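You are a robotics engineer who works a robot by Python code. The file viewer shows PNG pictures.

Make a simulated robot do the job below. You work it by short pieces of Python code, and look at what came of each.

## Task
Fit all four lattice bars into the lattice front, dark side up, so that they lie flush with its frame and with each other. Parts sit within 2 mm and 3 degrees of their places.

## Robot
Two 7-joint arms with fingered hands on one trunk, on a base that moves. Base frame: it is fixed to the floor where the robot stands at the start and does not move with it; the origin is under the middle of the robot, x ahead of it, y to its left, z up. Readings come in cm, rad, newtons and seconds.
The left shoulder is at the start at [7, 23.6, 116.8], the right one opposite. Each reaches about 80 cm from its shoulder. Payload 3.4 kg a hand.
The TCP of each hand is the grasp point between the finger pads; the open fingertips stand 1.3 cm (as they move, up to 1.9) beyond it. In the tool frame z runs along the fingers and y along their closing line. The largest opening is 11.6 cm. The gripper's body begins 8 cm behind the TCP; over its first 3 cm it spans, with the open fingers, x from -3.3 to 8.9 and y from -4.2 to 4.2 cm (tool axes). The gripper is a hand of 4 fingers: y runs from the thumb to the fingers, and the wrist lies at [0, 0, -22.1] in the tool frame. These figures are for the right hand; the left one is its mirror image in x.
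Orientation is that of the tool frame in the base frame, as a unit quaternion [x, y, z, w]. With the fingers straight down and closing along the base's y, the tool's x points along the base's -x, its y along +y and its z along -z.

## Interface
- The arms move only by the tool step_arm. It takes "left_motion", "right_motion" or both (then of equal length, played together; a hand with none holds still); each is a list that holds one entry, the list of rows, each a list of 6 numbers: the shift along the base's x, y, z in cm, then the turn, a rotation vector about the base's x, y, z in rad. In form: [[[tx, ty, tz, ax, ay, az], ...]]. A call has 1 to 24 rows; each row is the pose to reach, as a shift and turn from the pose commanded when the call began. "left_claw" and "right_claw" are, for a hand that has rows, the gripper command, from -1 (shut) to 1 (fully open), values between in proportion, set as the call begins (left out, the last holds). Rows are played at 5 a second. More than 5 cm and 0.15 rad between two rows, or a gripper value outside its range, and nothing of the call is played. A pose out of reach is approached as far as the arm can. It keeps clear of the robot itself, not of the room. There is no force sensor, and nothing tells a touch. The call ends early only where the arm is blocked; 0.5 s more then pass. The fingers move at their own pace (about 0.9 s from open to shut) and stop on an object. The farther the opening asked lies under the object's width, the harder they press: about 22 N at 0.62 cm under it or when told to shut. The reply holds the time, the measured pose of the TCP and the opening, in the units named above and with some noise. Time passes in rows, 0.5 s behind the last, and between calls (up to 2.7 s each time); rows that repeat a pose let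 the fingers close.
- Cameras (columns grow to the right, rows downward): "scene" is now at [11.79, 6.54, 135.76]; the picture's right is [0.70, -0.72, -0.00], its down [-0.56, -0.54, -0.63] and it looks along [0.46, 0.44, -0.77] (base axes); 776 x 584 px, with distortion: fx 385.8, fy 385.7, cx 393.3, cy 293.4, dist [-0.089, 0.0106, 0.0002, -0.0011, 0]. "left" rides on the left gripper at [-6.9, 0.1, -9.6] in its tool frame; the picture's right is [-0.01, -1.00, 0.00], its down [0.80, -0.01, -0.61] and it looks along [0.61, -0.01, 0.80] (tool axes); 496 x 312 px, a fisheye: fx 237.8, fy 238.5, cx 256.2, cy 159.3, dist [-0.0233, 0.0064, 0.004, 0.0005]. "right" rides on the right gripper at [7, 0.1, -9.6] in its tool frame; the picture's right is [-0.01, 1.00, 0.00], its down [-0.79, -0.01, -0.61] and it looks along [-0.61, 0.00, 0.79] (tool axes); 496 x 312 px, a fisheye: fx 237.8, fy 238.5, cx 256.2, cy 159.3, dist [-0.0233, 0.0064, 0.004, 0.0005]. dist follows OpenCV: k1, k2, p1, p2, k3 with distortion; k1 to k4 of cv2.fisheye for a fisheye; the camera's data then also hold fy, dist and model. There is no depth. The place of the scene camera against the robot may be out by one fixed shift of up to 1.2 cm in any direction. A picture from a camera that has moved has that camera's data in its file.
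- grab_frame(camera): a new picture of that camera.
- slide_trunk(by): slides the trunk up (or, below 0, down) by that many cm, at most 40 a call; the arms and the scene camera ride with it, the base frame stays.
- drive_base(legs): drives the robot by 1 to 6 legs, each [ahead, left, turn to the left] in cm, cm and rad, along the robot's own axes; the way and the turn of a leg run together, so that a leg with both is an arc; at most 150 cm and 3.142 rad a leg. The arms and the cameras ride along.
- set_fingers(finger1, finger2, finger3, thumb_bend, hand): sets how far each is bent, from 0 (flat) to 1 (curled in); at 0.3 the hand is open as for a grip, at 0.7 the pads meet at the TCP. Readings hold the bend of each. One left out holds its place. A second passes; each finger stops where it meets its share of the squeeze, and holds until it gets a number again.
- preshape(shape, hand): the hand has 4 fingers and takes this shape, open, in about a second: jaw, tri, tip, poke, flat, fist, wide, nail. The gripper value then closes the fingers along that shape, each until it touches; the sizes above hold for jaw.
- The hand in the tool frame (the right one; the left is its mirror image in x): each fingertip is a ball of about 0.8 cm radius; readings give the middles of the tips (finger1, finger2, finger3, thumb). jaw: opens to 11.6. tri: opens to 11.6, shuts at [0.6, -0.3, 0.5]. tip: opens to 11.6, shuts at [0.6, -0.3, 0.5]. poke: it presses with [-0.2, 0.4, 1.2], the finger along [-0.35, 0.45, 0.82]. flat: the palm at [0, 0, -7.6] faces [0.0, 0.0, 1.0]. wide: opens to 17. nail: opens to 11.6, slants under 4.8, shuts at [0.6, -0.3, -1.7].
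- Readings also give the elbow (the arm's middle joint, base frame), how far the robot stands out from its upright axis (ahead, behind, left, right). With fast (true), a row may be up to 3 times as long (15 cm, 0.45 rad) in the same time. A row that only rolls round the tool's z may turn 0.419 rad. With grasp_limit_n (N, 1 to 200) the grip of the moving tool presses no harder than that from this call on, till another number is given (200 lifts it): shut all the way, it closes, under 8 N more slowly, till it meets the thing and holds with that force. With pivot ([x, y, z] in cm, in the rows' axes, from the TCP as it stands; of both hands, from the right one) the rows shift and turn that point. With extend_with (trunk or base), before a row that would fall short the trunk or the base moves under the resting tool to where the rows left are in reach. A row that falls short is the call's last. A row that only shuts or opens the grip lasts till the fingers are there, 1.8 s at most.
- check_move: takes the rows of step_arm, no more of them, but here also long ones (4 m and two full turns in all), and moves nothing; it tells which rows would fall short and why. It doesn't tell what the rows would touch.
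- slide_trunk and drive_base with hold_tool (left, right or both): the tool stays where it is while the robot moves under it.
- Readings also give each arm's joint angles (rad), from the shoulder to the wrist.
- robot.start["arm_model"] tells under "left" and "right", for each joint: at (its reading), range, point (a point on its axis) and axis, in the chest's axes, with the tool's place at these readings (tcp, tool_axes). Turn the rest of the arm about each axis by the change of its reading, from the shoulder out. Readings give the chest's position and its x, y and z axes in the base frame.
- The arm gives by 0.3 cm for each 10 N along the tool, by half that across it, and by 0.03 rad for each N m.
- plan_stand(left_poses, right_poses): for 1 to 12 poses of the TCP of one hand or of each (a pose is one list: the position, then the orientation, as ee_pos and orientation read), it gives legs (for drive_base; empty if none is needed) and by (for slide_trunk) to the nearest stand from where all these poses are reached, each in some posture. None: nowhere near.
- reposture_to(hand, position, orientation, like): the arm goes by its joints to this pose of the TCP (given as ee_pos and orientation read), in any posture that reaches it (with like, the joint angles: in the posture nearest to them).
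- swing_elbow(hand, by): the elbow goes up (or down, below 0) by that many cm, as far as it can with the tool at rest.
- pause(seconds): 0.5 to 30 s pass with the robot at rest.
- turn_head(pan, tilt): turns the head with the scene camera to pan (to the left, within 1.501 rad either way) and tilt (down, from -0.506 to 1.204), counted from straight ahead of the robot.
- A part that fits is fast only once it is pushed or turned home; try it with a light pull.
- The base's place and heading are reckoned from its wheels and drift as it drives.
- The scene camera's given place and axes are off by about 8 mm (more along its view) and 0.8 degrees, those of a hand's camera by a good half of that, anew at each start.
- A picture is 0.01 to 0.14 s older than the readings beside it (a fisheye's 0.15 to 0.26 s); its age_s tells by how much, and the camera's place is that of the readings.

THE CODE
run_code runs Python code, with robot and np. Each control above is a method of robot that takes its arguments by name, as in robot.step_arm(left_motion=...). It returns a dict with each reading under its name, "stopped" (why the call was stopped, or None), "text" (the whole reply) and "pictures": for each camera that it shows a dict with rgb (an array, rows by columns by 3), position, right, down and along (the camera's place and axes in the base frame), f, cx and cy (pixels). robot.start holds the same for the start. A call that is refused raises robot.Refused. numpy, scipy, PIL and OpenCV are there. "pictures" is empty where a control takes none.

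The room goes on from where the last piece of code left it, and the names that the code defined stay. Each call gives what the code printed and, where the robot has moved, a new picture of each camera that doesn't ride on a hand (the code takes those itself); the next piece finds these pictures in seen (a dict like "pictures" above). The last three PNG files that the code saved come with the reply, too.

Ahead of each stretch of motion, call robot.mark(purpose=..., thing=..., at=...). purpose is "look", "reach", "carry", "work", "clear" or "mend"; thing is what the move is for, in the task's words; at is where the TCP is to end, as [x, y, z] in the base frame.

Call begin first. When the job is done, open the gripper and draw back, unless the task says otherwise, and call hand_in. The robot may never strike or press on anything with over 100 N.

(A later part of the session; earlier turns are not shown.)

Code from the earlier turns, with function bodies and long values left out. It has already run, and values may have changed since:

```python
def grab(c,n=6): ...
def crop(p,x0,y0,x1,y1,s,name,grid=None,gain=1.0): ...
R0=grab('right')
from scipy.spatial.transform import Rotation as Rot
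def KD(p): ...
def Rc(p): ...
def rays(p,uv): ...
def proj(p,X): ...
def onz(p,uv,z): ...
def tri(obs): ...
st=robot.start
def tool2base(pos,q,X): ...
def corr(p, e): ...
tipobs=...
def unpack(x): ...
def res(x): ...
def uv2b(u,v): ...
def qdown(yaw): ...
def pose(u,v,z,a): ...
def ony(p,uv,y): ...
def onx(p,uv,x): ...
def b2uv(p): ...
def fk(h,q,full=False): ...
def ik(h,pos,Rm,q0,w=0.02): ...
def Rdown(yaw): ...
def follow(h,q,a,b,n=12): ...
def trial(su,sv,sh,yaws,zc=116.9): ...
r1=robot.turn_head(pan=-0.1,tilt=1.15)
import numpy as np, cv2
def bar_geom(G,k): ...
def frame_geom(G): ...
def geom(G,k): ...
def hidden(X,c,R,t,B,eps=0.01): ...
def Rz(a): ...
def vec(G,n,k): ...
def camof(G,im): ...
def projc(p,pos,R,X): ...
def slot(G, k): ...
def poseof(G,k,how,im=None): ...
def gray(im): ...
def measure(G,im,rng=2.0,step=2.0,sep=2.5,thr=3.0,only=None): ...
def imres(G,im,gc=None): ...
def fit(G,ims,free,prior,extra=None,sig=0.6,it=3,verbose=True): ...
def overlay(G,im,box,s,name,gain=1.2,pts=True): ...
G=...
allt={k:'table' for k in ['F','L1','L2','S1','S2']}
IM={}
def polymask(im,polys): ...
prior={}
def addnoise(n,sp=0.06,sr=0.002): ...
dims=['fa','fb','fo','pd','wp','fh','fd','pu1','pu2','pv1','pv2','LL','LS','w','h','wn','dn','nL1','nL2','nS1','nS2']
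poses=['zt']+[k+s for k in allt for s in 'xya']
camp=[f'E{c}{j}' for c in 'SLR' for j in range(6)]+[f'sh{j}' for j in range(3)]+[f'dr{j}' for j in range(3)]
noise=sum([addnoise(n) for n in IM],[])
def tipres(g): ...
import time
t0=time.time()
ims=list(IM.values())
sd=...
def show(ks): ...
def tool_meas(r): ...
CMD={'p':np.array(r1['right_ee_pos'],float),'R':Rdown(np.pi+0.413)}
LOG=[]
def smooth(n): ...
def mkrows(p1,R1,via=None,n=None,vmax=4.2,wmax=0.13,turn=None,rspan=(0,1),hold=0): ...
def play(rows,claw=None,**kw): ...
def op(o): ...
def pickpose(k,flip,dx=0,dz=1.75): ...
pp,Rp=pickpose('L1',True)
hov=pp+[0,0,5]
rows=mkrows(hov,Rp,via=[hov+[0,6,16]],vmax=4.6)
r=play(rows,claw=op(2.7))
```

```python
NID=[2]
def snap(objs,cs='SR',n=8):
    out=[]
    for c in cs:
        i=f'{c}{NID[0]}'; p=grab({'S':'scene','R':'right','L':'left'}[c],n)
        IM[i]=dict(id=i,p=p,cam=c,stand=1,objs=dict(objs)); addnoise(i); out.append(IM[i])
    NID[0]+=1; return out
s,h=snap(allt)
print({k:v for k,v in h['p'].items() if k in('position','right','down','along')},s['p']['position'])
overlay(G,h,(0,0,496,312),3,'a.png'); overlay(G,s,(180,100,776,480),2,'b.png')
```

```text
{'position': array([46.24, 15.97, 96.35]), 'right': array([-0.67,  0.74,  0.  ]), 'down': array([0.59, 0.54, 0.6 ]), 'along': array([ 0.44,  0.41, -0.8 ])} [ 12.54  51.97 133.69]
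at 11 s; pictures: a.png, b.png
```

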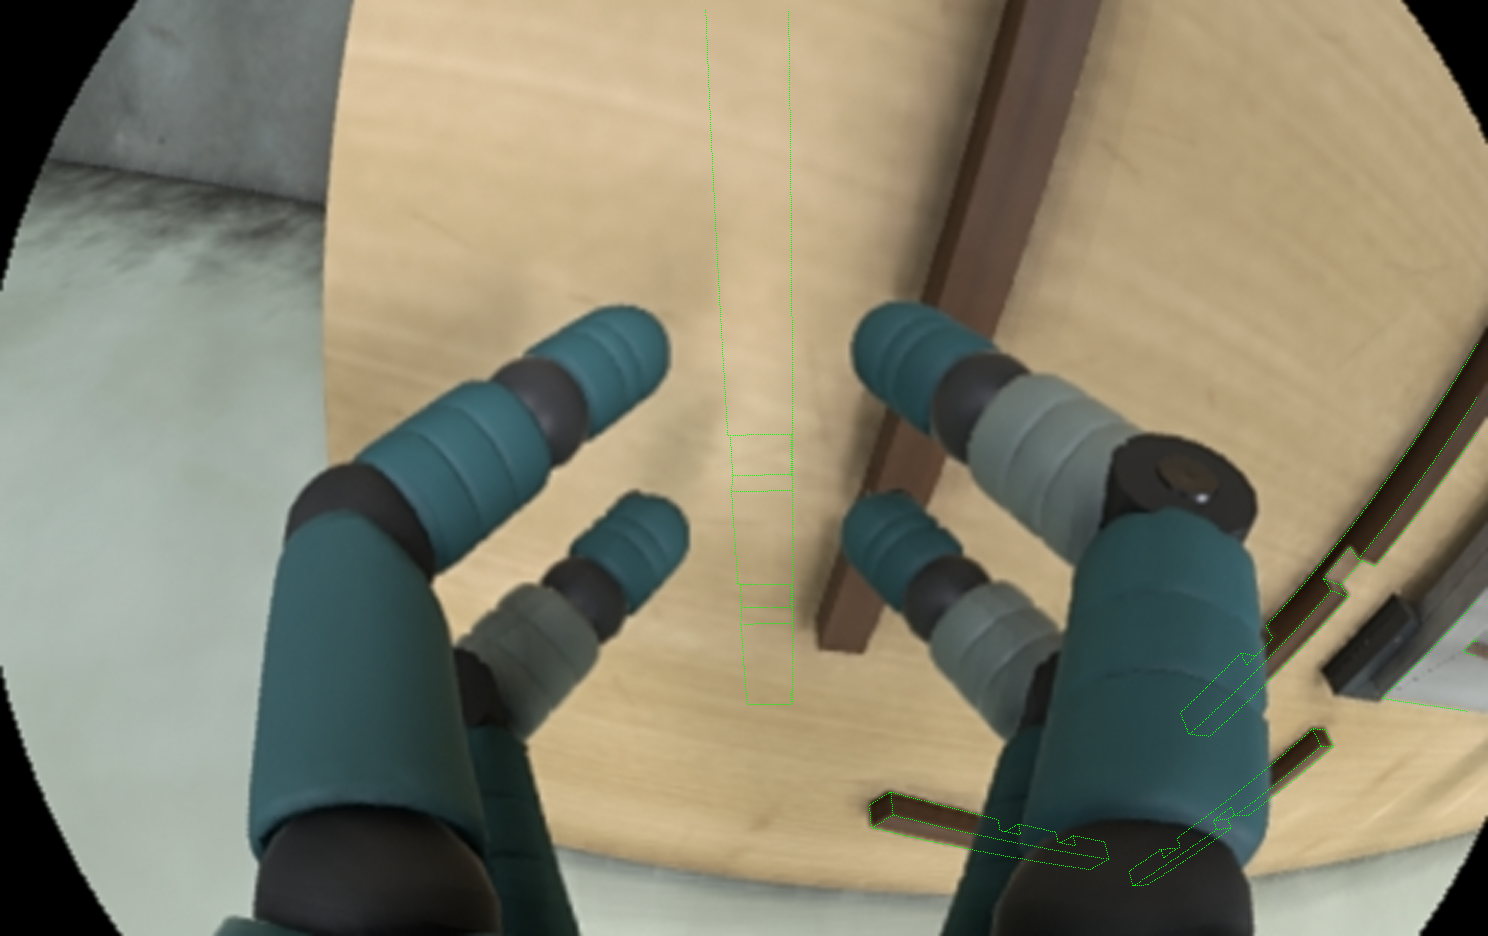

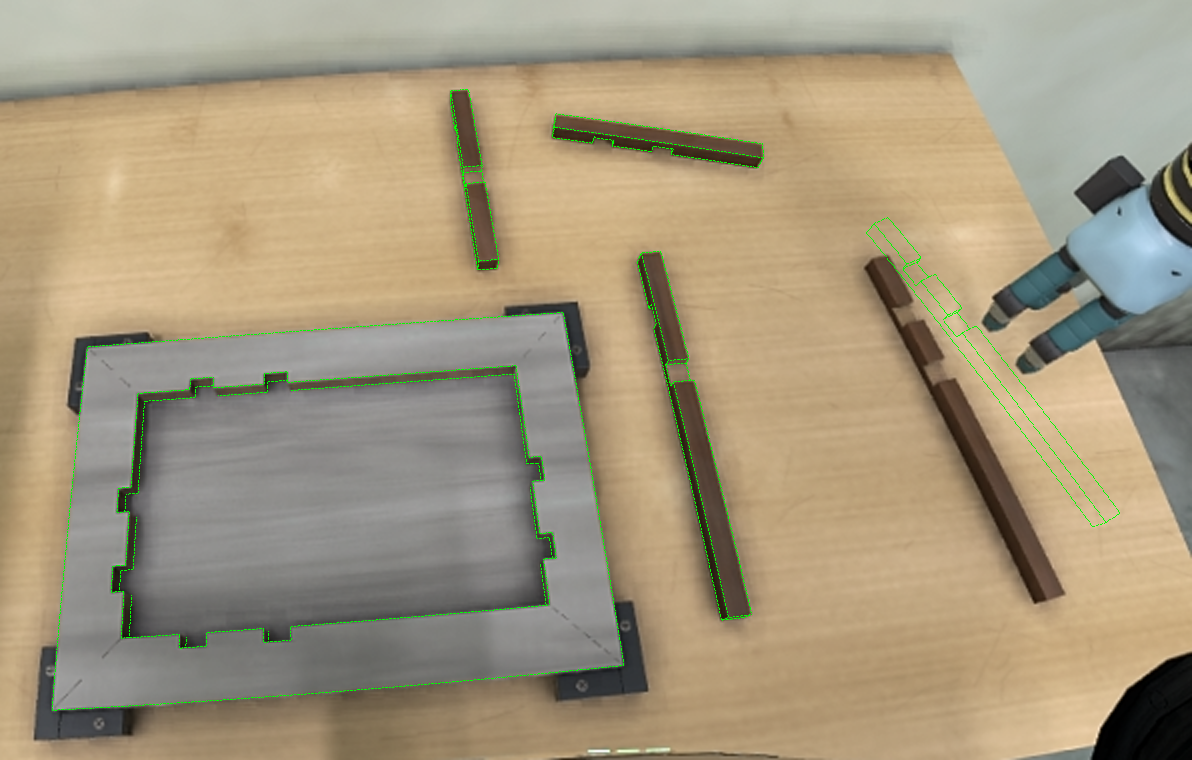

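```python
def camdict(G,im):
    pos,R=camof(G,im); q=dict(im['p']); q['position']=pos; q['right'],q['down'],q['along']=R.T; return q
crop(s['p'],600,165,776,415,5,'c.png',10,1.2)
X=onz(camdict(G,s),[(620,228),(707,398)],G['zt']+1.3); print(X,np.linalg.norm(X[0]-X[1]))
# keep the old pose for the old pictures
src3=r'''
_poseof0=poseof
def poseof(G,k,how,im=None):
    if how.startswith('table'):
        q=k+how[5:]; return Rz(G[q+'a']),np.array([G[q+'x'],G[q+'y'],G['zt']])
    return _poseof0(G,k,how,im)
'''
exec(src3)
for c in 'xya': G['L1old'+c]=G['L1'+c]
for n in ['S0','L0','R0','S1','L1','R1']: IM[n]['objs']['L1']='tableold'
poses+=['L1old'+c for c in 'xya']
G['L1x'],G['L1y']=X.mean(0)[:2]; d=X[0]-X[1]; G['L1a']=np.arctan2(d[1],d[0])
FM=[[(200,98),(228,104),(228,130),(190,160),(185,160),(210,160),(234,170),(232,192),(205,222),(180,250),(200,312),(75,312),(78,260),(92,160),(150,122)],
    [(280,104),(305,96),(350,118),(425,150),(430,270),(428,312),(308,312),(330,245),(300,215),(277,190),(277,168),(300,160),(315,158),(280,130)]]
polymask(h,FM); polymask(s,[[(668,265),(690,235),(715,180),(776,165),(776,270),(700,292),(684,288)]])
for rng in (3,2,1.3):
    for im in (s,h): measure(G,im,rng=rng,sep=2.2)
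    sd=fit(G,[s,h],['L1x','L1y','L1a']+addnoise(s['id'])+addnoise(h['id']),prior,it=2)
def allfit(names=None,rngs=(1.3,1.2),more=[]):
    global sd
    ims=[IM[n] for n in (names or IM)]
    fr=camp+poses+dims+['biasS','biasL','biasR']+[f"n{im['id']}_{j}" for im in ims for j in range(6)]+more
    for rng in rngs:
        for im in ims: measure(G,im,rng=rng,sep=2.2)
        sd=fit(G,ims,fr,prior,tipres,it=2)
allfit(); show(dims);show(poses);show(camp);show(['biasS','biasL','biasR'])
for n in IM: print(n,np.round(vec(G,'n'+n+'_',6),4).tolist())
overlay(G,h,(0,0,496,312),3,'a.png')
```

```text
[[58.01 30.05 81.39]
 [34.07 15.55 81.39]] 27.982808179741497
S2:1504/0.16 R2:440/0.21
S2:1494/0.15 R2:436/0.21
S2:1487/0.15 R2:436/0.21
S0:888/0.12 L0:434/0.15 R0:236/0.16 S1:1483/0.15 L1:252/0.14 R1:206/0.18 S2:1487/0.14 R2:436/0.13
S0:895/0.12 L0:431/0.15 R0:236/0.15 S1:1482/0.14 L1:254/0.14 R1:209/0.18 S2:1490/0.14 R2:440/0.12
fa=8.280±0.013, fb=13.256±0.021, fo=4.007±0.010, pd=0.821±0.010, wp=1.651±0.025, fh=3.018±0.020, fd=1.391±0.022, pu1=-4.573±0.022, pu2=0.617±0.022, pv1=8.773±0.026, pv2=3.579±0.028, LL=28.139±0.051, LS=18.135±0.063, w=1.578±0.006, h=1.291±0.015, wn=1.724±0.045, dn=0.692±0.019, nL1=8.827±0.061, nL2=3.629±0.036, nS1=4.650±0.500, nS2=-0.555±0.043
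zt=80.073±0.075, Fx=25.275±0.088, Fy=64.501±0.076, Fa=0.404±0.002, L1x=46.061±0.103, L1y=22.682±0.094, L1a=0.547±0.002, L2x=39.161±0.092, L2y=42.500±0.082, L2a=0.413±0.002, S1x=55.375±0.097, S1y=63.865±0.083, S1a=0.428±0.003, S2x=64.318±0.099, S2y=49.785±0.099, S2a=1.729±0.002, L1oldx=51.484±0.110, L1oldy=20.596±0.101, L1olda=0.751±0.002
ES0=-1.457±0.202, ES1=-0.680±0.289, ES2=2.097±0.443, ES3=0.007±0.001, ES4=-0.001±0.002, ES5=-0.010±0.002, EL0=0.325±0.077, EL1=-0.913±0.079, EL2=0.400±0.085, EL3=0.003±0.002, EL4=0.001±0.002, EL5=-0.002±0.002, ER0=0.287±0.077, ER1=-0.113±0.074, ER2=0.473±0.083, ER3=-0.002±0.002, ER4=-0.010±0.002, ER5=0.002±0.002, sh0=0.087±0.148, sh1=0.246±0.201, sh2=-0.256±0.505, dr0=0.409±0.122, dr1=0.195±0.103, dr2=0.005±0.002
biasS=0.034±0.026, biasL=0.042±0.034, biasR=0.040±0.038
S0 [-0.0025, -0.0056, -0.0165, -0.0003, -0.0005, -0.0006]
L0 [0.026, -0.006, -0.0079, 0.0006, 0.0014, 0.001]
R0 [0.0334, 0.0149, -0.008, -0.0005, -0.0013, -0.0001]
S1 [0.0002, 0.0117, 0.0393, 0.0001, 0.0002, 0.0002]
L1 [-0.0213, -0.0071, 0.0109, -0.0004, -0.0014, -0.0011]
R1 [-0.0283, -0.0231, 0.0051, 0.001, -0.0007, 0.001]
S2 [-0.0059, -0.0099, -0.0194, 0.0004, 0.0003, 0.0001]
R2 [-0.001, 0.0065, 0.0063, -0.0006, 0.0013, -0.0008]
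at 11 s; pictures: c.png, a.png
```

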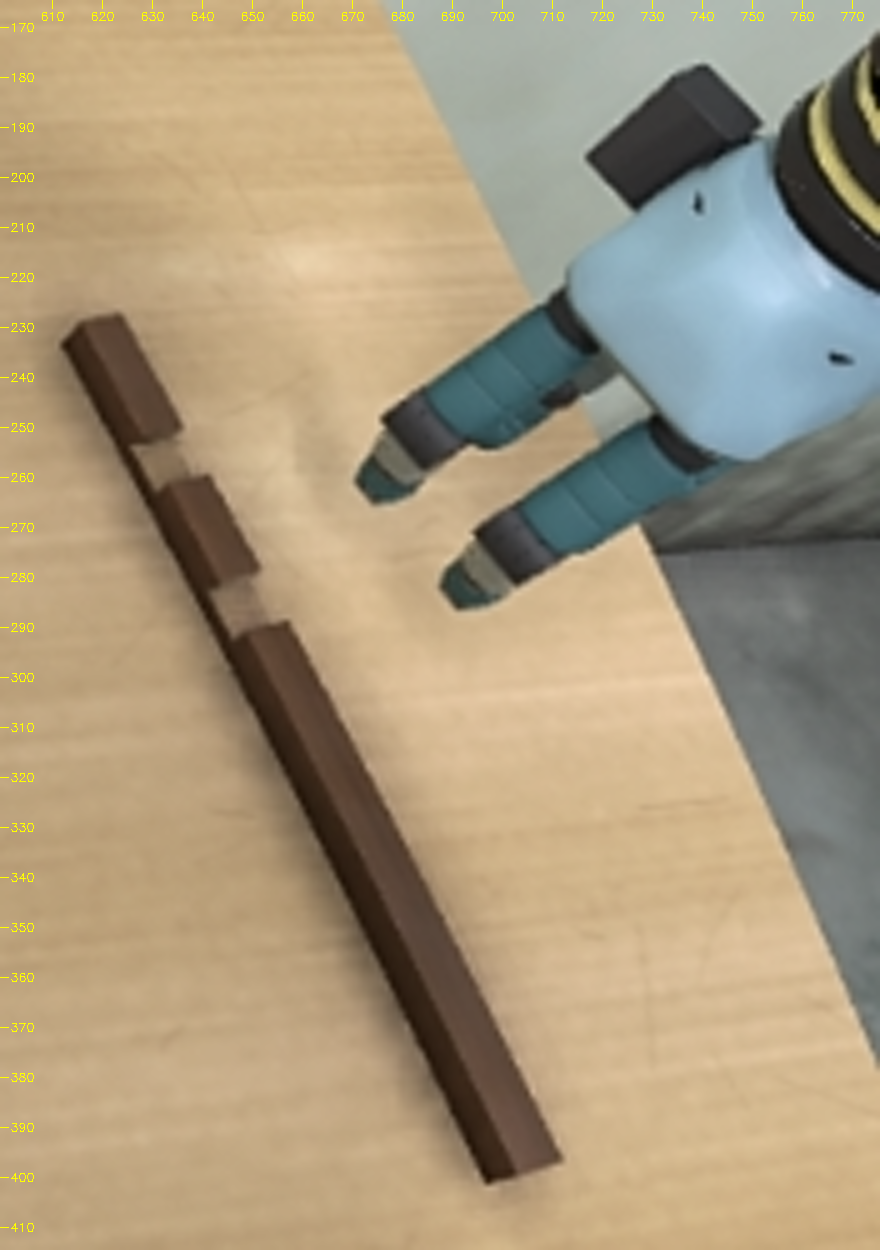

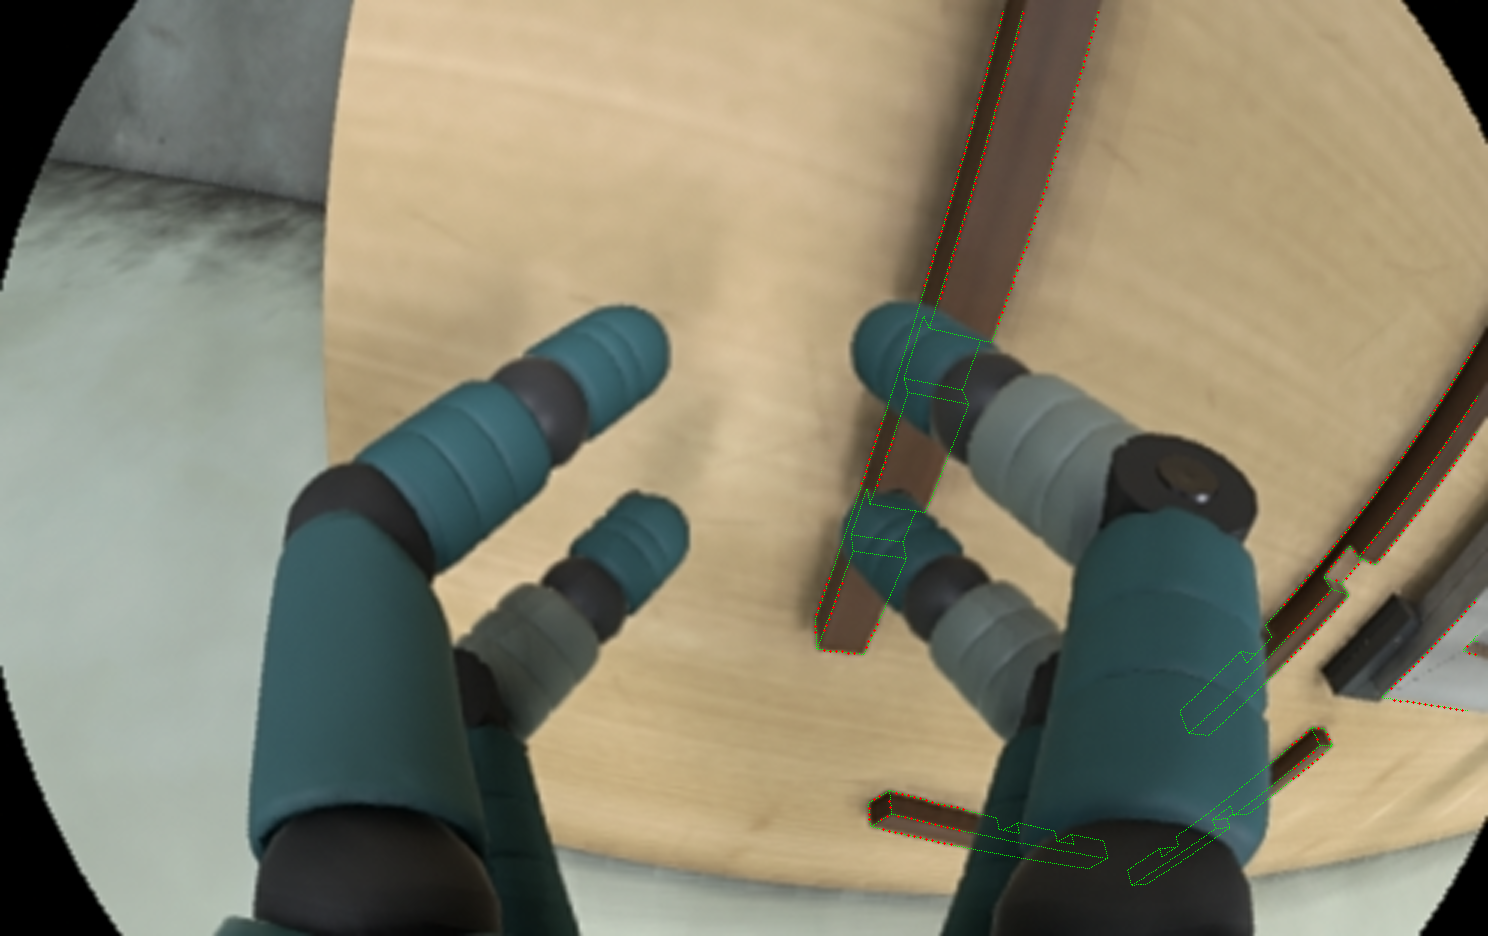

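```python
def errs(r):
    p,R=tool_meas(r); return p-CMD['p'],R@CMD['R'].T
ep,eR=errs(r)
pp,Rp=pickpose('L1',True,dz=1.47)
robot.mark(purpose='reach',thing='long lattice bar with both notches up',at=[*map(float,pp)])
tp=pp-ep; tR=eR.T@Rp
rows=mkrows(tp,tR,via=[tp+[0,0,5.5],tp+[0,0,5]],n=9,rspan=(0,0.6))
print(np.round(rows,2))
r=play(rows)
print(r['right_fingertips'],tool_meas(r)[0]-pp)
```

```text
[[-0.31  0.12  0.01  0.   -0.   -0.02]
 [-1.15  0.43  0.04  0.   -0.   -0.06]
 [-2.36  0.88  0.04  0.   -0.   -0.12]
 [-3.78  1.41 -0.19  0.   -0.   -0.17]
 [-4.87  1.82 -1.23  0.   -0.   -0.2 ]
 [-5.14  1.92 -2.73  0.   -0.   -0.2 ]
 [-5.18  1.93 -4.03  0.   -0.   -0.2 ]
 [-5.18  1.93 -4.92  0.   -0.   -0.2 ]
 [-5.18  1.93 -5.26  0.   -0.   -0.2 ]]
t 12.9 stopped None pos [46.28 22.57 81.68] err [-0.1   0.01  0.09] rot err [-0.0009, 0.0018, -0.0034] grip 2.65
[[1.97, 2.23, 0.49], [-1.93, 2.16, 0.47], [-1.93, -2.28, 0.61], [1.95, -2.2, 0.5]] [ 0.22 -0.11  0.14]
at 13 s; pictures: scene
```

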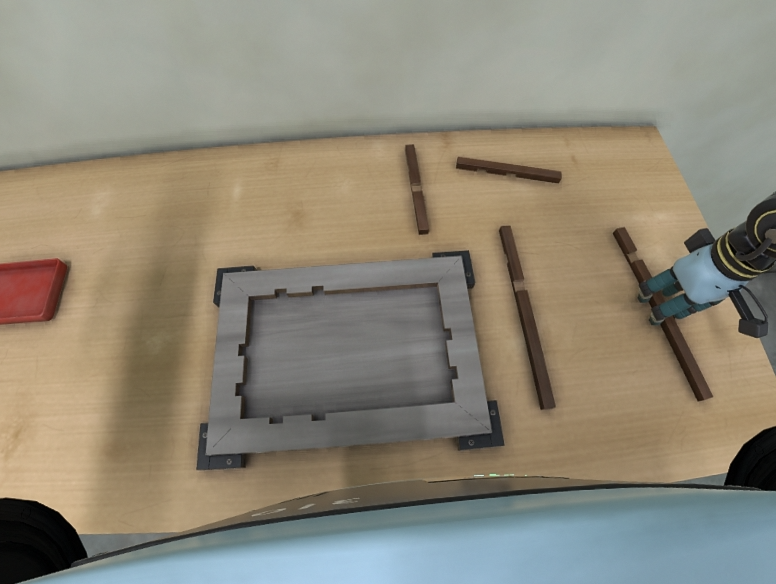

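```python
s,h=snap(allt)
polymask(h,FM)
overlay(G,h,(0,0,496,312),3,'a.png'); overlay(G,s,(560,180,776,420),4,'b.png')
```

```text
at 13 s; pictures: a.png, b.png
```

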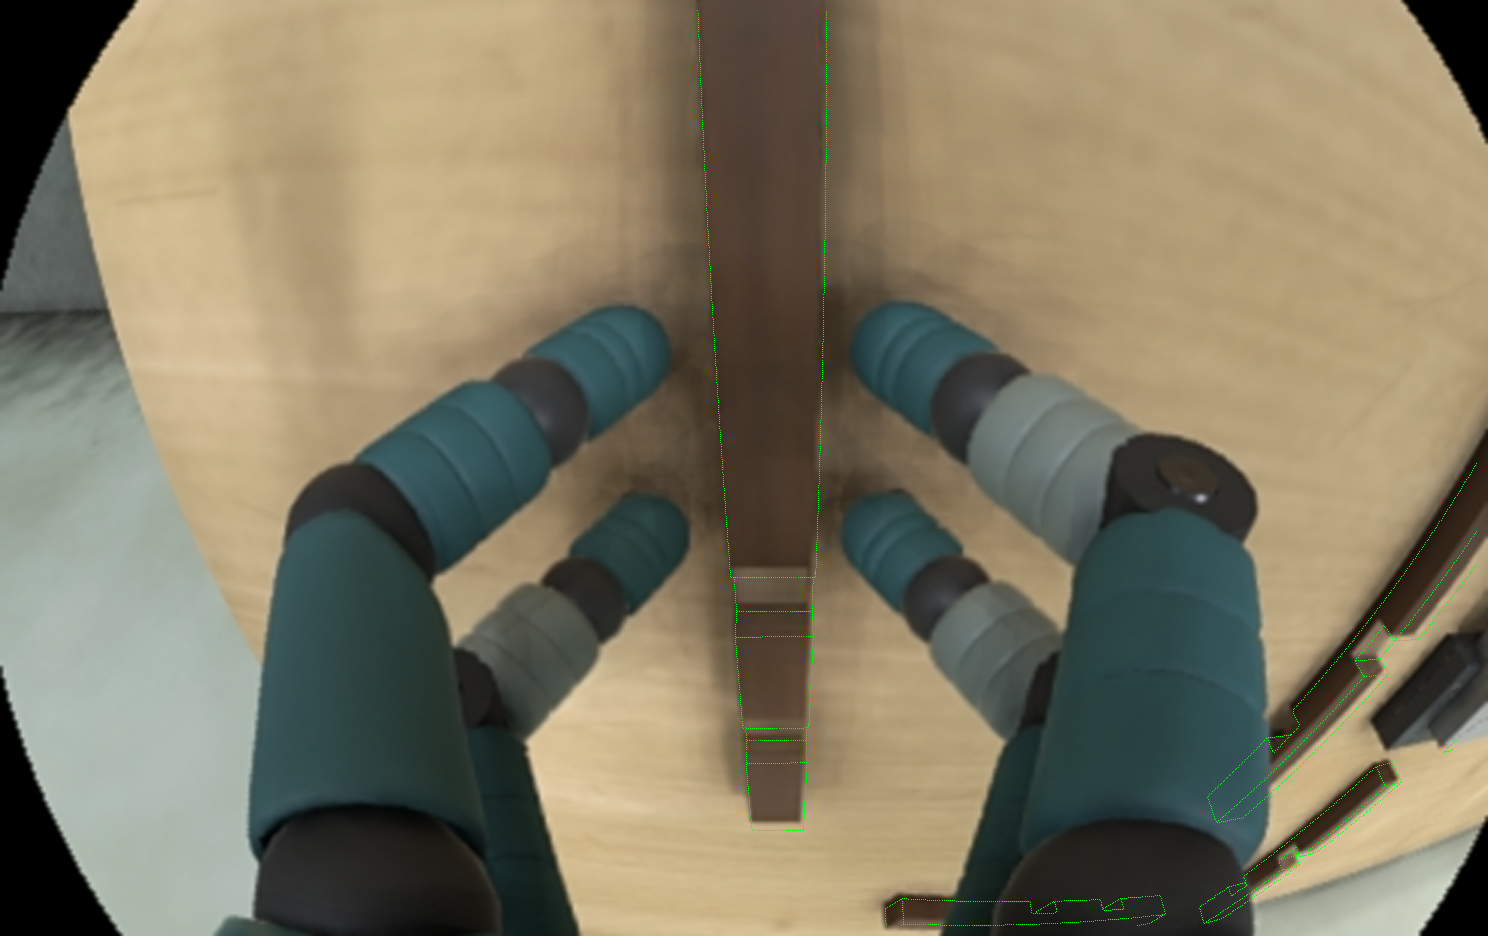

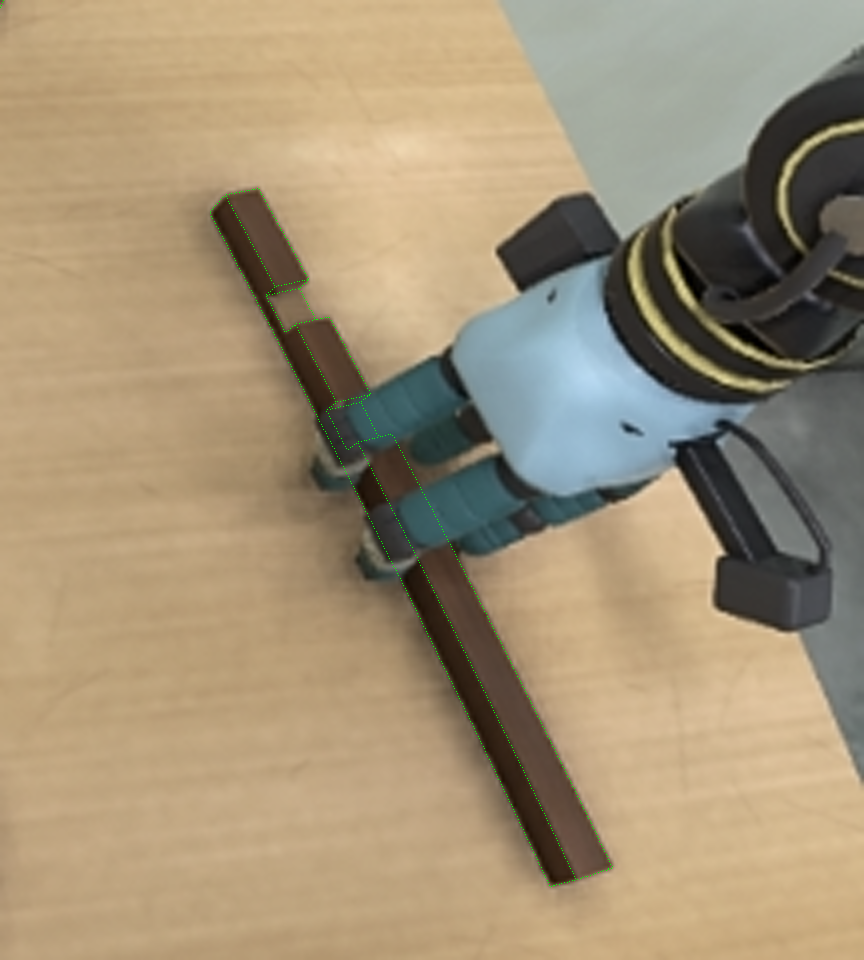

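```python
def loosen(im,sp=0.2,sr=0.008): return addnoise(im['id'],sp,sr)
polymask(s,[[(636,290),(680,250),(682,225),(776,180),(776,345),(730,340),(690,325),(650,330)]])
G['nR3_3']=-0.011
for rng in (4,3,2,1.3):
    for im in (s,h): measure(G,im,rng=rng,sep=2.2)
    sd=fit(G,[s,h],addnoise(s['id'])+loosen(h),prior,it=2)
show(loosen(h)); show(addnoise(s['id']))
overlay(G,h,(0,0,496,312),3,'a.png')
MOUNT_R=Rot.from_quat(st['right_orientation']).as_matrix().T@Rc(R0); 
for n,rr in (('R0',st),('R1',r1),('R2',LOG[0][1]),('R3',LOG[1][1])):
    p,R=tool_meas(rr); print(n,R.T@(IM[n]['p']['position']-p),np.round(Rot.from_matrix(MOUNT_R.T@R.T@Rc(IM[n]['p'])).as_rotvec(),4).tolist(),IM[n]['p']['age_s'])
print(r['text'])
```

```text
S3:1431/0.18 R3:473/0.24
S3:1435/0.17 R3:481/0.24
S3:1419/0.16 R3:481/0.23
S3:1411/0.16 R3:480/0.23
nR3_0=0.039±0.012, nR3_1=0.162±0.016, nR3_2=-0.197±0.030, nR3_3=0.000±0.001, nR3_4=0.001±0.001, nR3_5=-0.001±0.001
nS3_0=0.003±0.023, nS3_1=0.016±0.022, nS3_2=0.039±0.011, nS3_3=0.000±0.000, nS3_4=0.000±0.000, nS3_5=0.000±0.000
R0 [ 6.92 -0.01 -9.53] [0.0, 0.0, 0.0] 0.251
R1 [ 6.98  0.16 -9.59] [-0.0006, -0.0, -0.0005] 0.231
R2 [ 6.95 -0.08 -9.52] [0.0002, -0.0012, 0.0006] 0.246
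R3 [ 7.    0.06 -9.45] [-0.0015, 0.0018, 0.0013] 0.236
time: 12.9
left_ee_pos: [10.85, 97.42, 105.81]
left_orientation: [-0.204, 0.979, 0.0, -0.002]
left_grip_width: 11.56
left_shape: jaw
left_bend: [0.3, 0.3, 0.3, 0.3]
left_fingertips: [[-1.93, 6.57, 0.48], [1.91, 6.63, 0.48], [1.87, -6.55, 0.51], [-1.94, -6.58, 0.53]]
left_joint angles: [0.593, 2.37, -0.557, 2.246, 2.199, -1.33, 1.716]
left_elbow: [-17.55, 87.31, 133.5]
right_ee_pos: [46.28, 22.57, 81.68]
right_orientation: [-0.27, 0.963, 0.0, 0.001]
right_grip_width: 2.65
right_shape: jaw
right_bend: [0.61, 0.61, 0.61, 0.61]
right_fingertips: [[1.97, 2.23, 0.49], [-1.93, 2.16, 0.47], [-1.93, -2.28, 0.61], [1.95, -2.2, 0.5]]
right_joint angles: [1.759, 1.773, -2.192, 2.159, -1.855, 1.23, 1.88]
right_elbow: [25.33, 2.82, 114.85]
right joints allow a turn about the tool's z of: [1.047, -4.887]
trunk travel left (down, up): [-67.5, 26.5]
robot x, y, heading: [1.33, 47.94, 0.413]
stands out: [38.2, 26.3, 50.7, 57.4]
chest position: [1.37, 47.83, 116.76]
chest axes: [[0.9167, 0.3996, -0.0009], [-0.3996, 0.9167, 0.0002], [0.0009, 0.0002, 1.0]]
head pan, tilt: [-0.098, 1.15]
at 13 s; pictures: a.png
```

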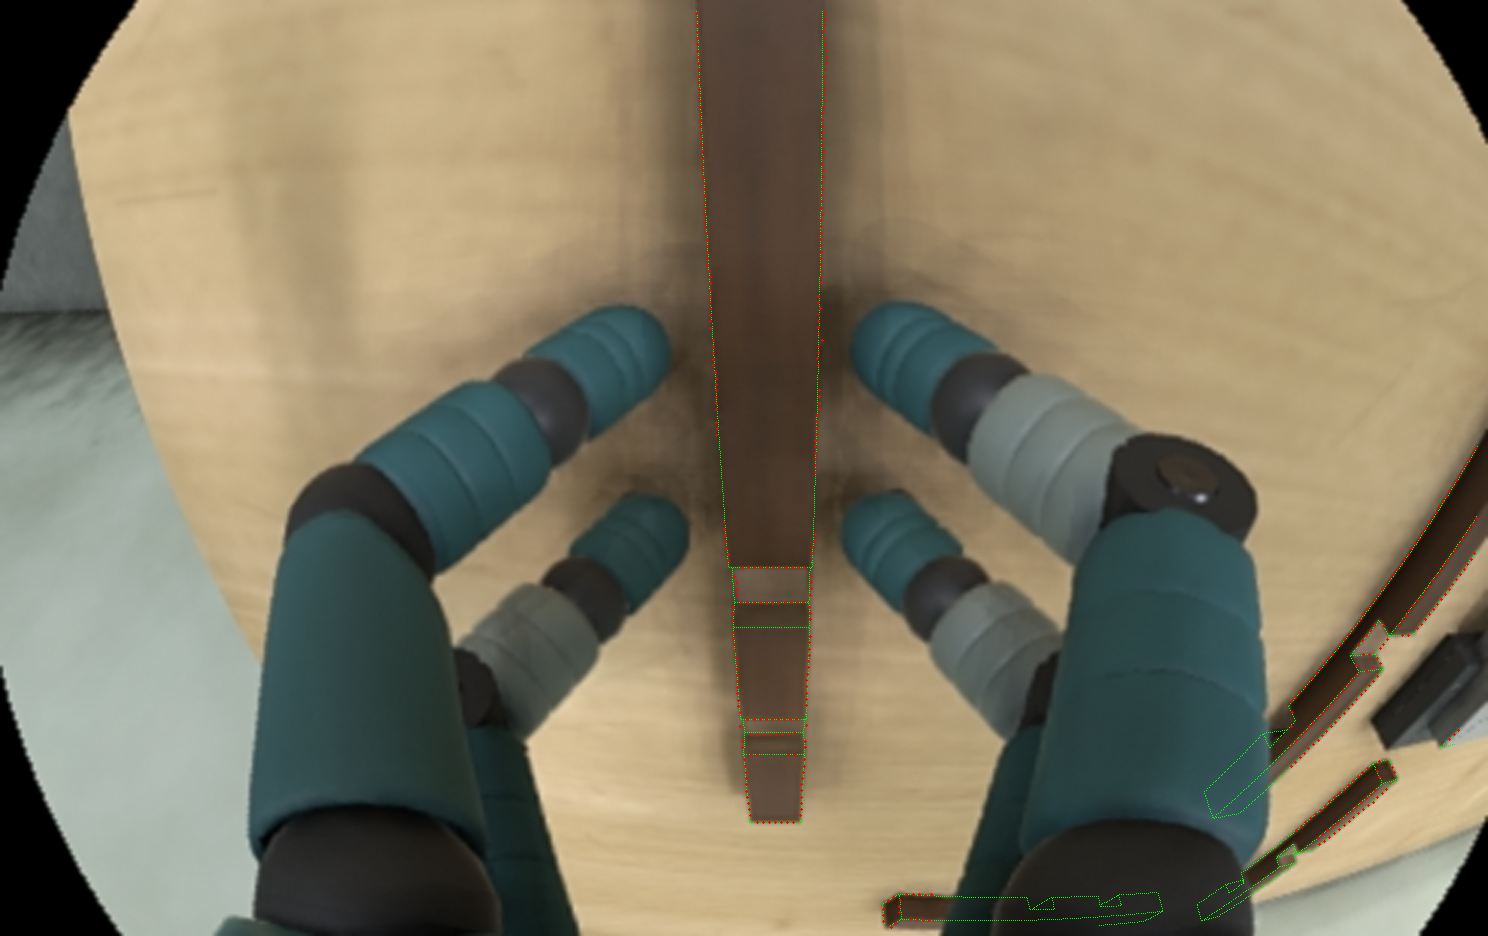

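```python
loosen(IM['R2'],0.25,0.003); loosen(IM['R3'],0.3,0.003)
for n in ('S0','L0','R0','S1','L1','R1','S2','S3'): addnoise(n,0.07,0.0012)
allfit(); show(dims);show(poses);show(camp);show(['biasS','biasL','biasR'])
for n in IM: print(n,np.round(Rc(IM[n]['p'])@vec(G,'n'+n+'_',3),3).tolist(),np.round(vec(G,'n'+n+'_',6)[3:],4).tolist())
print(CMD['p'])
```

```text
S0:894/0.12 L0:431/0.16 R0:237/0.16 S1:1485/0.15 L1:253/0.15 R1:209/0.19 S2:1492/0.14 R2:440/0.12 S3:1411/0.16 R3:480/0.18
S0:900/0.12 L0:433/0.16 R0:236/0.15 S1:1481/0.14 L1:251/0.15 R1:208/0.19 S2:1488/0.14 R2:440/0.12 S3:1405/0.15 R3:476/0.18
fa=8.285±0.018, fb=13.262±0.029, fo=4.010±0.011, pd=0.822±0.009, wp=1.654±0.021, fh=3.022±0.019, fd=1.396±0.020, pu1=-4.575±0.020, pu2=0.613±0.019, pv1=8.777±0.026, pv2=3.577±0.024, LL=28.142±0.064, LS=18.146±0.063, w=1.579±0.005, h=1.297±0.012, wn=1.746±0.024, dn=0.689±0.015, nL1=8.865±0.040, nL2=3.650±0.028, nS1=4.650±0.500, nS2=-0.559±0.036
zt=80.062±0.098, Fx=25.305±0.097, Fy=64.495±0.090, Fa=0.404±0.002, L1x=46.106±0.148, L1y=22.667±0.141, L1a=0.548±0.002, L2x=39.194±0.120, L2y=42.485±0.112, L2a=0.413±0.002, S1x=55.419±0.117, S1y=63.863±0.102, S1a=0.429±0.003, S2x=64.363±0.136, S2y=49.789±0.124, S2a=1.729±0.002, L1oldx=51.527±0.156, L1oldy=20.577±0.146, L1olda=0.751±0.002
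ES0=-1.477±0.201, ES1=-0.722±0.291, ES2=2.110±0.443, ES3=0.007±0.001, ES4=-0.001±0.001, ES5=-0.010±0.002, EL0=0.315±0.085, EL1=-0.914±0.084, EL2=0.417±0.089, EL3=0.003±0.002, EL4=0.001±0.002, EL5=-0.002±0.002, ER0=0.281±0.084, ER1=-0.111±0.080, ER2=0.469±0.093, ER3=-0.002±0.002, ER4=-0.011±0.002, ER5=0.002±0.002, sh0=0.061±0.158, sh1=0.193±0.210, sh2=-0.263±0.506, dr0=0.463±0.142, dr1=0.162±0.136, dr2=0.005±0.001
biasS=0.027±0.022, biasL=0.039±0.033, biasR=0.051±0.034
S0 [-0.011, 0.001, 0.008] [-0.0003, -0.0003, -0.0004]
L0 [0.013, -0.038, 0.012] [0.0003, 0.0008, 0.0007]
R0 [0.014, 0.041, 0.013] [-0.0003, -0.0007, -0.0]
S1 [0.003, 0.003, -0.025] [0.0001, 0.0001, 0.0002]
L1 [-0.014, 0.029, -0.027] [-0.0002, -0.0008, -0.0007]
R1 [-0.004, -0.037, -0.031] [0.0003, -0.0001, 0.0005]
S2 [0.003, 0.006, 0.04] [0.0002, 0.0001, 0.0]
R2 [0.06, 0.0, -0.011] [-0.0007, 0.0022, -0.0012]
S3 [0.004, -0.002, -0.026] [0.0001, 0.0, 0.0001]
R3 [0.037, 0.035, 0.255] [0.0002, 0.0013, -0.0017]
[46.38 22.56 81.59]
at 13 s; pictures: none, as the robot has not moved
```

```python
r=play([[0,0,-0.18,0,0,0]])
r=play([[0,0,0,0,0,0]],claw=-1,grasp_limit_n=14)
print(r['right_fingertips'],r['right_bend'])
s,h=snap(allt)
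polymask(h,FM)
overlay(G,h,(0,0,496,312),3,'a.png'); overlay(G,s,(560,180,776,420),4,'b.png')
```

```text
t 13.4 stopped None pos [46.17 22.62 81.52] err [-0.21  0.06  0.11] rot err [0.0015, 0.0004, -0.0034] grip 2.65
t 14.7 stopped None pos [46.16 22.61 81.47] err [-0.22  0.05  0.06] rot err [0.0015, 0.0004, -0.0034] grip 1.16
[[1.82, 1.53, 0.51], [-1.88, 1.36, 0.41], [-1.82, -1.33, 0.3], [1.94, -1.26, 0.45]] [0.66, 0.66, 0.67, 0.67]
at 15 s; pictures: scene, a.png, b.png
```

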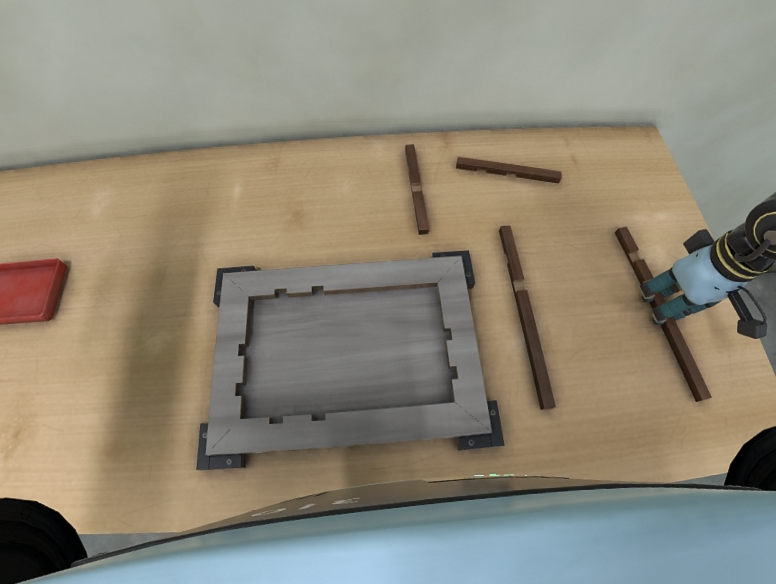

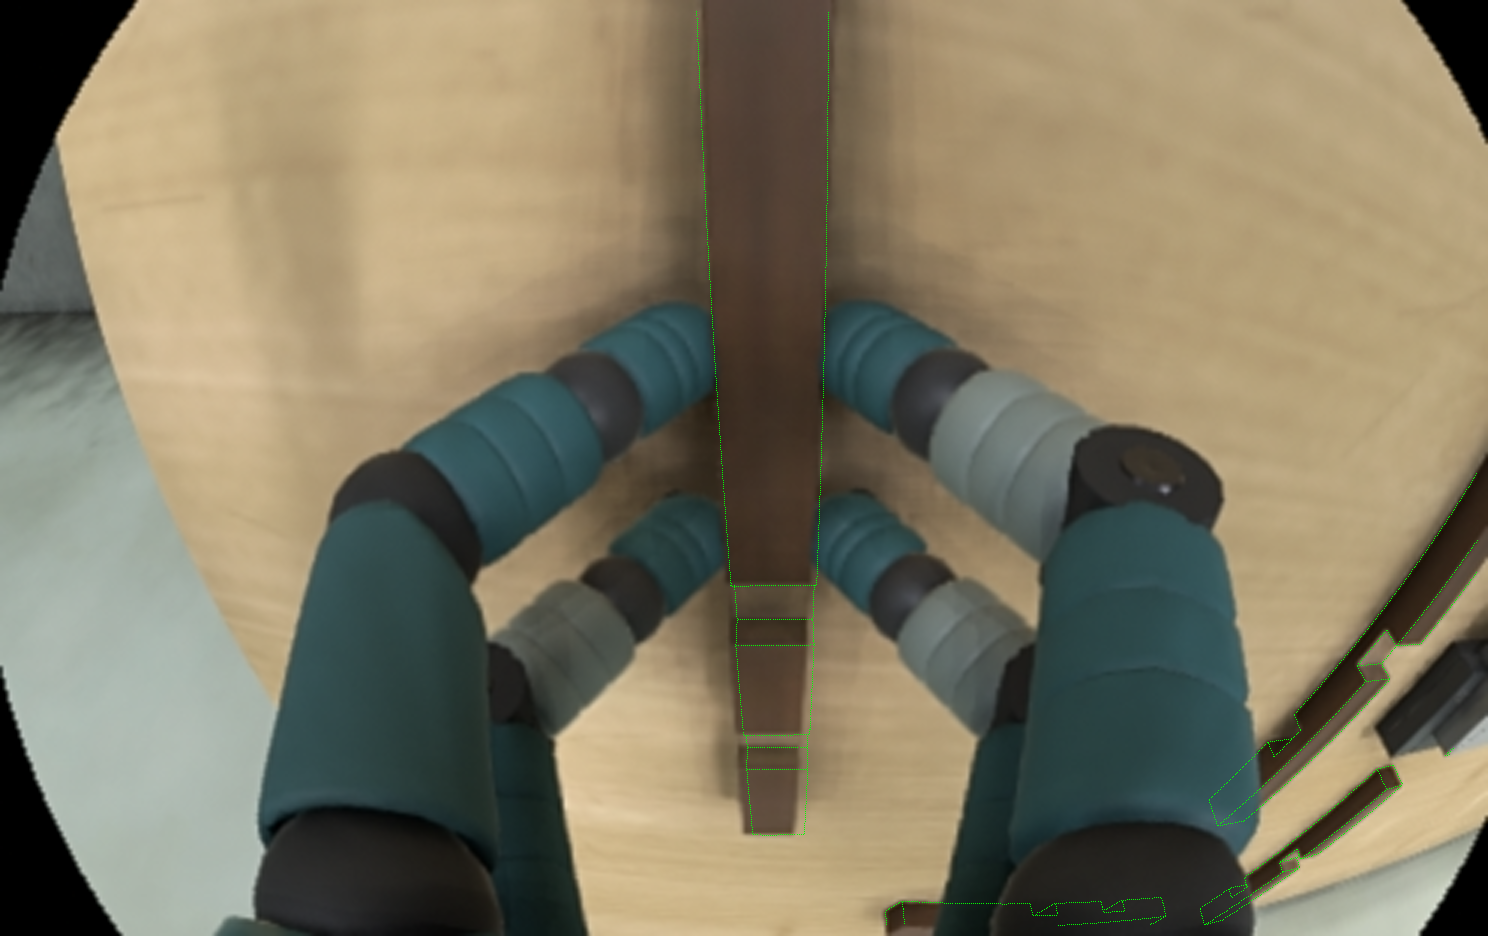

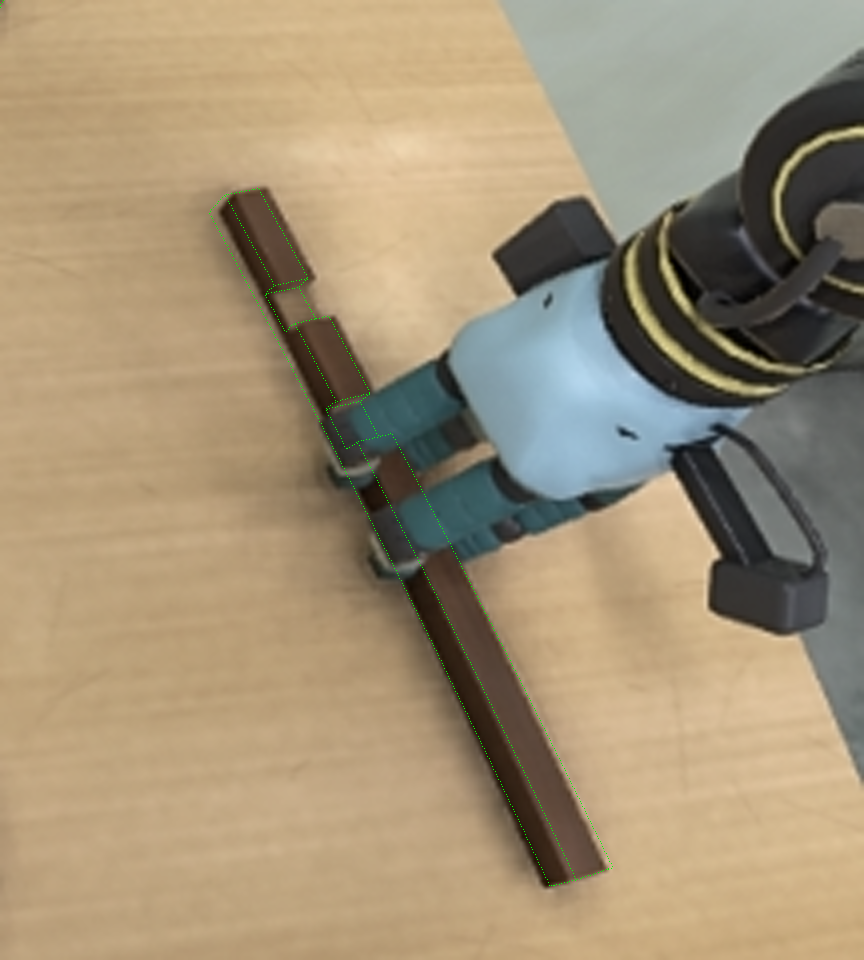

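```python
src4=r'''
HB={}
_poseof1=poseof
def poseof(G,k,how,im=None):
    if how.startswith('hand:'):
        _,iid,nm=how.split(':'); pos,R=camof(G,IM[iid]); Rh,th=HB[k]; e=vec(G,nm+'_',6)
        return R@Rh@Rot.from_rotvec(e[3:]).as_matrix(),pos+R@(th+Rh@e[:3])
    return _poseof1(G,k,how,im)
'''
exec(src4)
FMC=[[(219,96),(240,102),(243,128),(205,155),(204,160),(230,160),(246,168),(244,190),(215,218),(190,250),(200,312),(80,312),(82,260),(106,158),(160,122)],
    [(272,102),(290,96),(335,116),(412,148),(424,270),(424,312),(306,312),(328,245),(295,215),(270,190),(269,168),(290,160),(305,155),(272,130)]]
def gripfit(k,s,h,smask=None):
    polymask(h,FMC)
    if smask: polymask(s,smask)
    tag='g'+h['id']
    for c in 'xya': G[k+tag+c]=G[k+c]
    for im in (s,h): im['objs'][k]='table'+tag
    for rng in (4,3,2,1.3):
        for im in (s,h): measure(G,im,rng=rng,sep=2.2)
        sd=fit(G,[s,h],[k+tag+c for c in 'xya']+addnoise(s['id'],0.07,0.0012)+addnoise(h['id'],0.1,0.002),prior,it=2)
    pos,R=camof(G,h); Rb,tb=poseof(G,k,'table'+tag); HB[k]=(R.T@Rb,R.T@(tb-pos))
    print('moved',[round(G[k+tag+c]-G[k+c],4) for c in 'xya'],'cam noise',np.round(R@vec(G,'n'+h['id']+'_',3),3).tolist(),np.round(vec(G,'n'+h['id']+'_',6)[3:],4).tolist())
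    return Rb,tb
Rb,tb=gripfit('L1',s,h,[[(636,290),(680,250),(682,225),(776,180),(776,345),(730,340),(690,325),(650,330)]])
overlay(G,h,(150,0,370,312),4,'a.png')
def cmd_for(Rb,tb,Rg,tg):
    # command that takes the bar from (Rb,tb) to (Rg,tg)
    D=Rg@Rb.T; return tg+D@(CMD['p']+EP-tb)-EP, D@CMD['R']
EP=np.array([-0.2,0.05,0.06])
def seat(k,up=0):
    Rg,tg=poseof(G,k,'zero'); return Rg,tg+[0,0,up]
Rg,tg=seat('L1',G['fd']+0.9); tp,tR=cmd_for(Rb,tb,Rg,tg); print(tp,tg)
def smooth(n): s=np.arange(1,n+1)/n; return s**3*(10-15*s+6*s*s)*0.5+0.5*s*s*(3-2*s)
rows=mkrows(tp,tR,via=[CMD['p']+[0,0,11],CMD['p']+[0,0,11],tp+[0,0,7]],n=21,rspan=(0.1,0.95),hold=1)
print(np.round(rows,2)); print(np.linalg.norm(np.diff(np.array(rows)[:,:3],axis=0),axis=1).max(),np.linalg.norm(np.diff(np.array(rows)[:,3:],axis=0),axis=1).max())
print(robot.check_move(right_motion=[rows])['text'])
```

```text
S4:1435/0.21 R4:434/0.22
S4:1433/0.19 R4:438/0.22
S4:1421/0.18 R4:436/0.21
S4:1411/0.17 R4:437/0.21
moved [-0.0048, -0.0516, -0.0222] cam noise [-0.015, 0.022, 0.024] [0.0002, -0.0015, 0.0021]
[21.31 62.72 85.33] [21.1  62.69 83.98]
[[ -0.     0.     0.21  -0.    -0.     0.  ]
 [ -0.     0.     0.91  -0.    -0.     0.  ]
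 [ -0.01   0.02   2.17  -0.    -0.     0.01]
 [ -0.11   0.18   4.01  -0.    -0.     0.05]
 [ -0.59   0.94   6.25  -0.    -0.     0.1 ]
 [ -1.82   2.92   8.07  -0.    -0.     0.18]
 [ -3.58   5.73   9.09  -0.    -0.     0.27]
 [ -5.61   8.98   9.62  -0.    -0.     0.37]
 [ -7.82  12.52   9.85  -0.    -0.     0.48]
 [-10.12  16.21   9.87  -0.    -0.     0.6 ]
 [-12.46  19.96   9.73  -0.    -0.     0.72]
 [-14.77  23.65   9.45  -0.    -0.     0.84]
 [-16.97  27.18   9.05  -0.    -0.     0.96]
 [-19.    30.43   8.55  -0.    -0.     1.07]
 [-20.81  33.34   7.95  -0.    -0.     1.18]
 [-22.35  35.8    7.26  -0.    -0.     1.27]
 [-23.57  37.76   6.48  -0.    -0.     1.34]
 [-24.44  39.15   5.63  -0.    -0.     1.4 ]
 [-24.92  39.93   4.77  -0.    -0.     1.44]
 [-25.06  40.15   4.13  -0.    -0.     1.45]
 [-25.07  40.16   3.92  -0.    -0.     1.45]
 [-25.07  40.16   3.92  -0.    -0.     1.45]]
4.419883512594931 0.12135597623531102
right hand would fall short: row 9, 10, 11, 12, 13, 14, 15, 16, 17, 18 (row 9: joint 4 at its end (1 is at the shoulder); short by 3.2 cm and 0.087 rad; another posture of the arm reaches the last pose; with extend_with the robot looks for a place from which the rows are in reach)
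right fingertips at the last pose, as now bent (base frame): [[20.6, 60.3, 84.8], [19.1, 63.8, 84.9], [21.5, 64.9, 84.9], [23.0, 61.4, 84.9]]
at 15 s; pictures: scene, a.png
```

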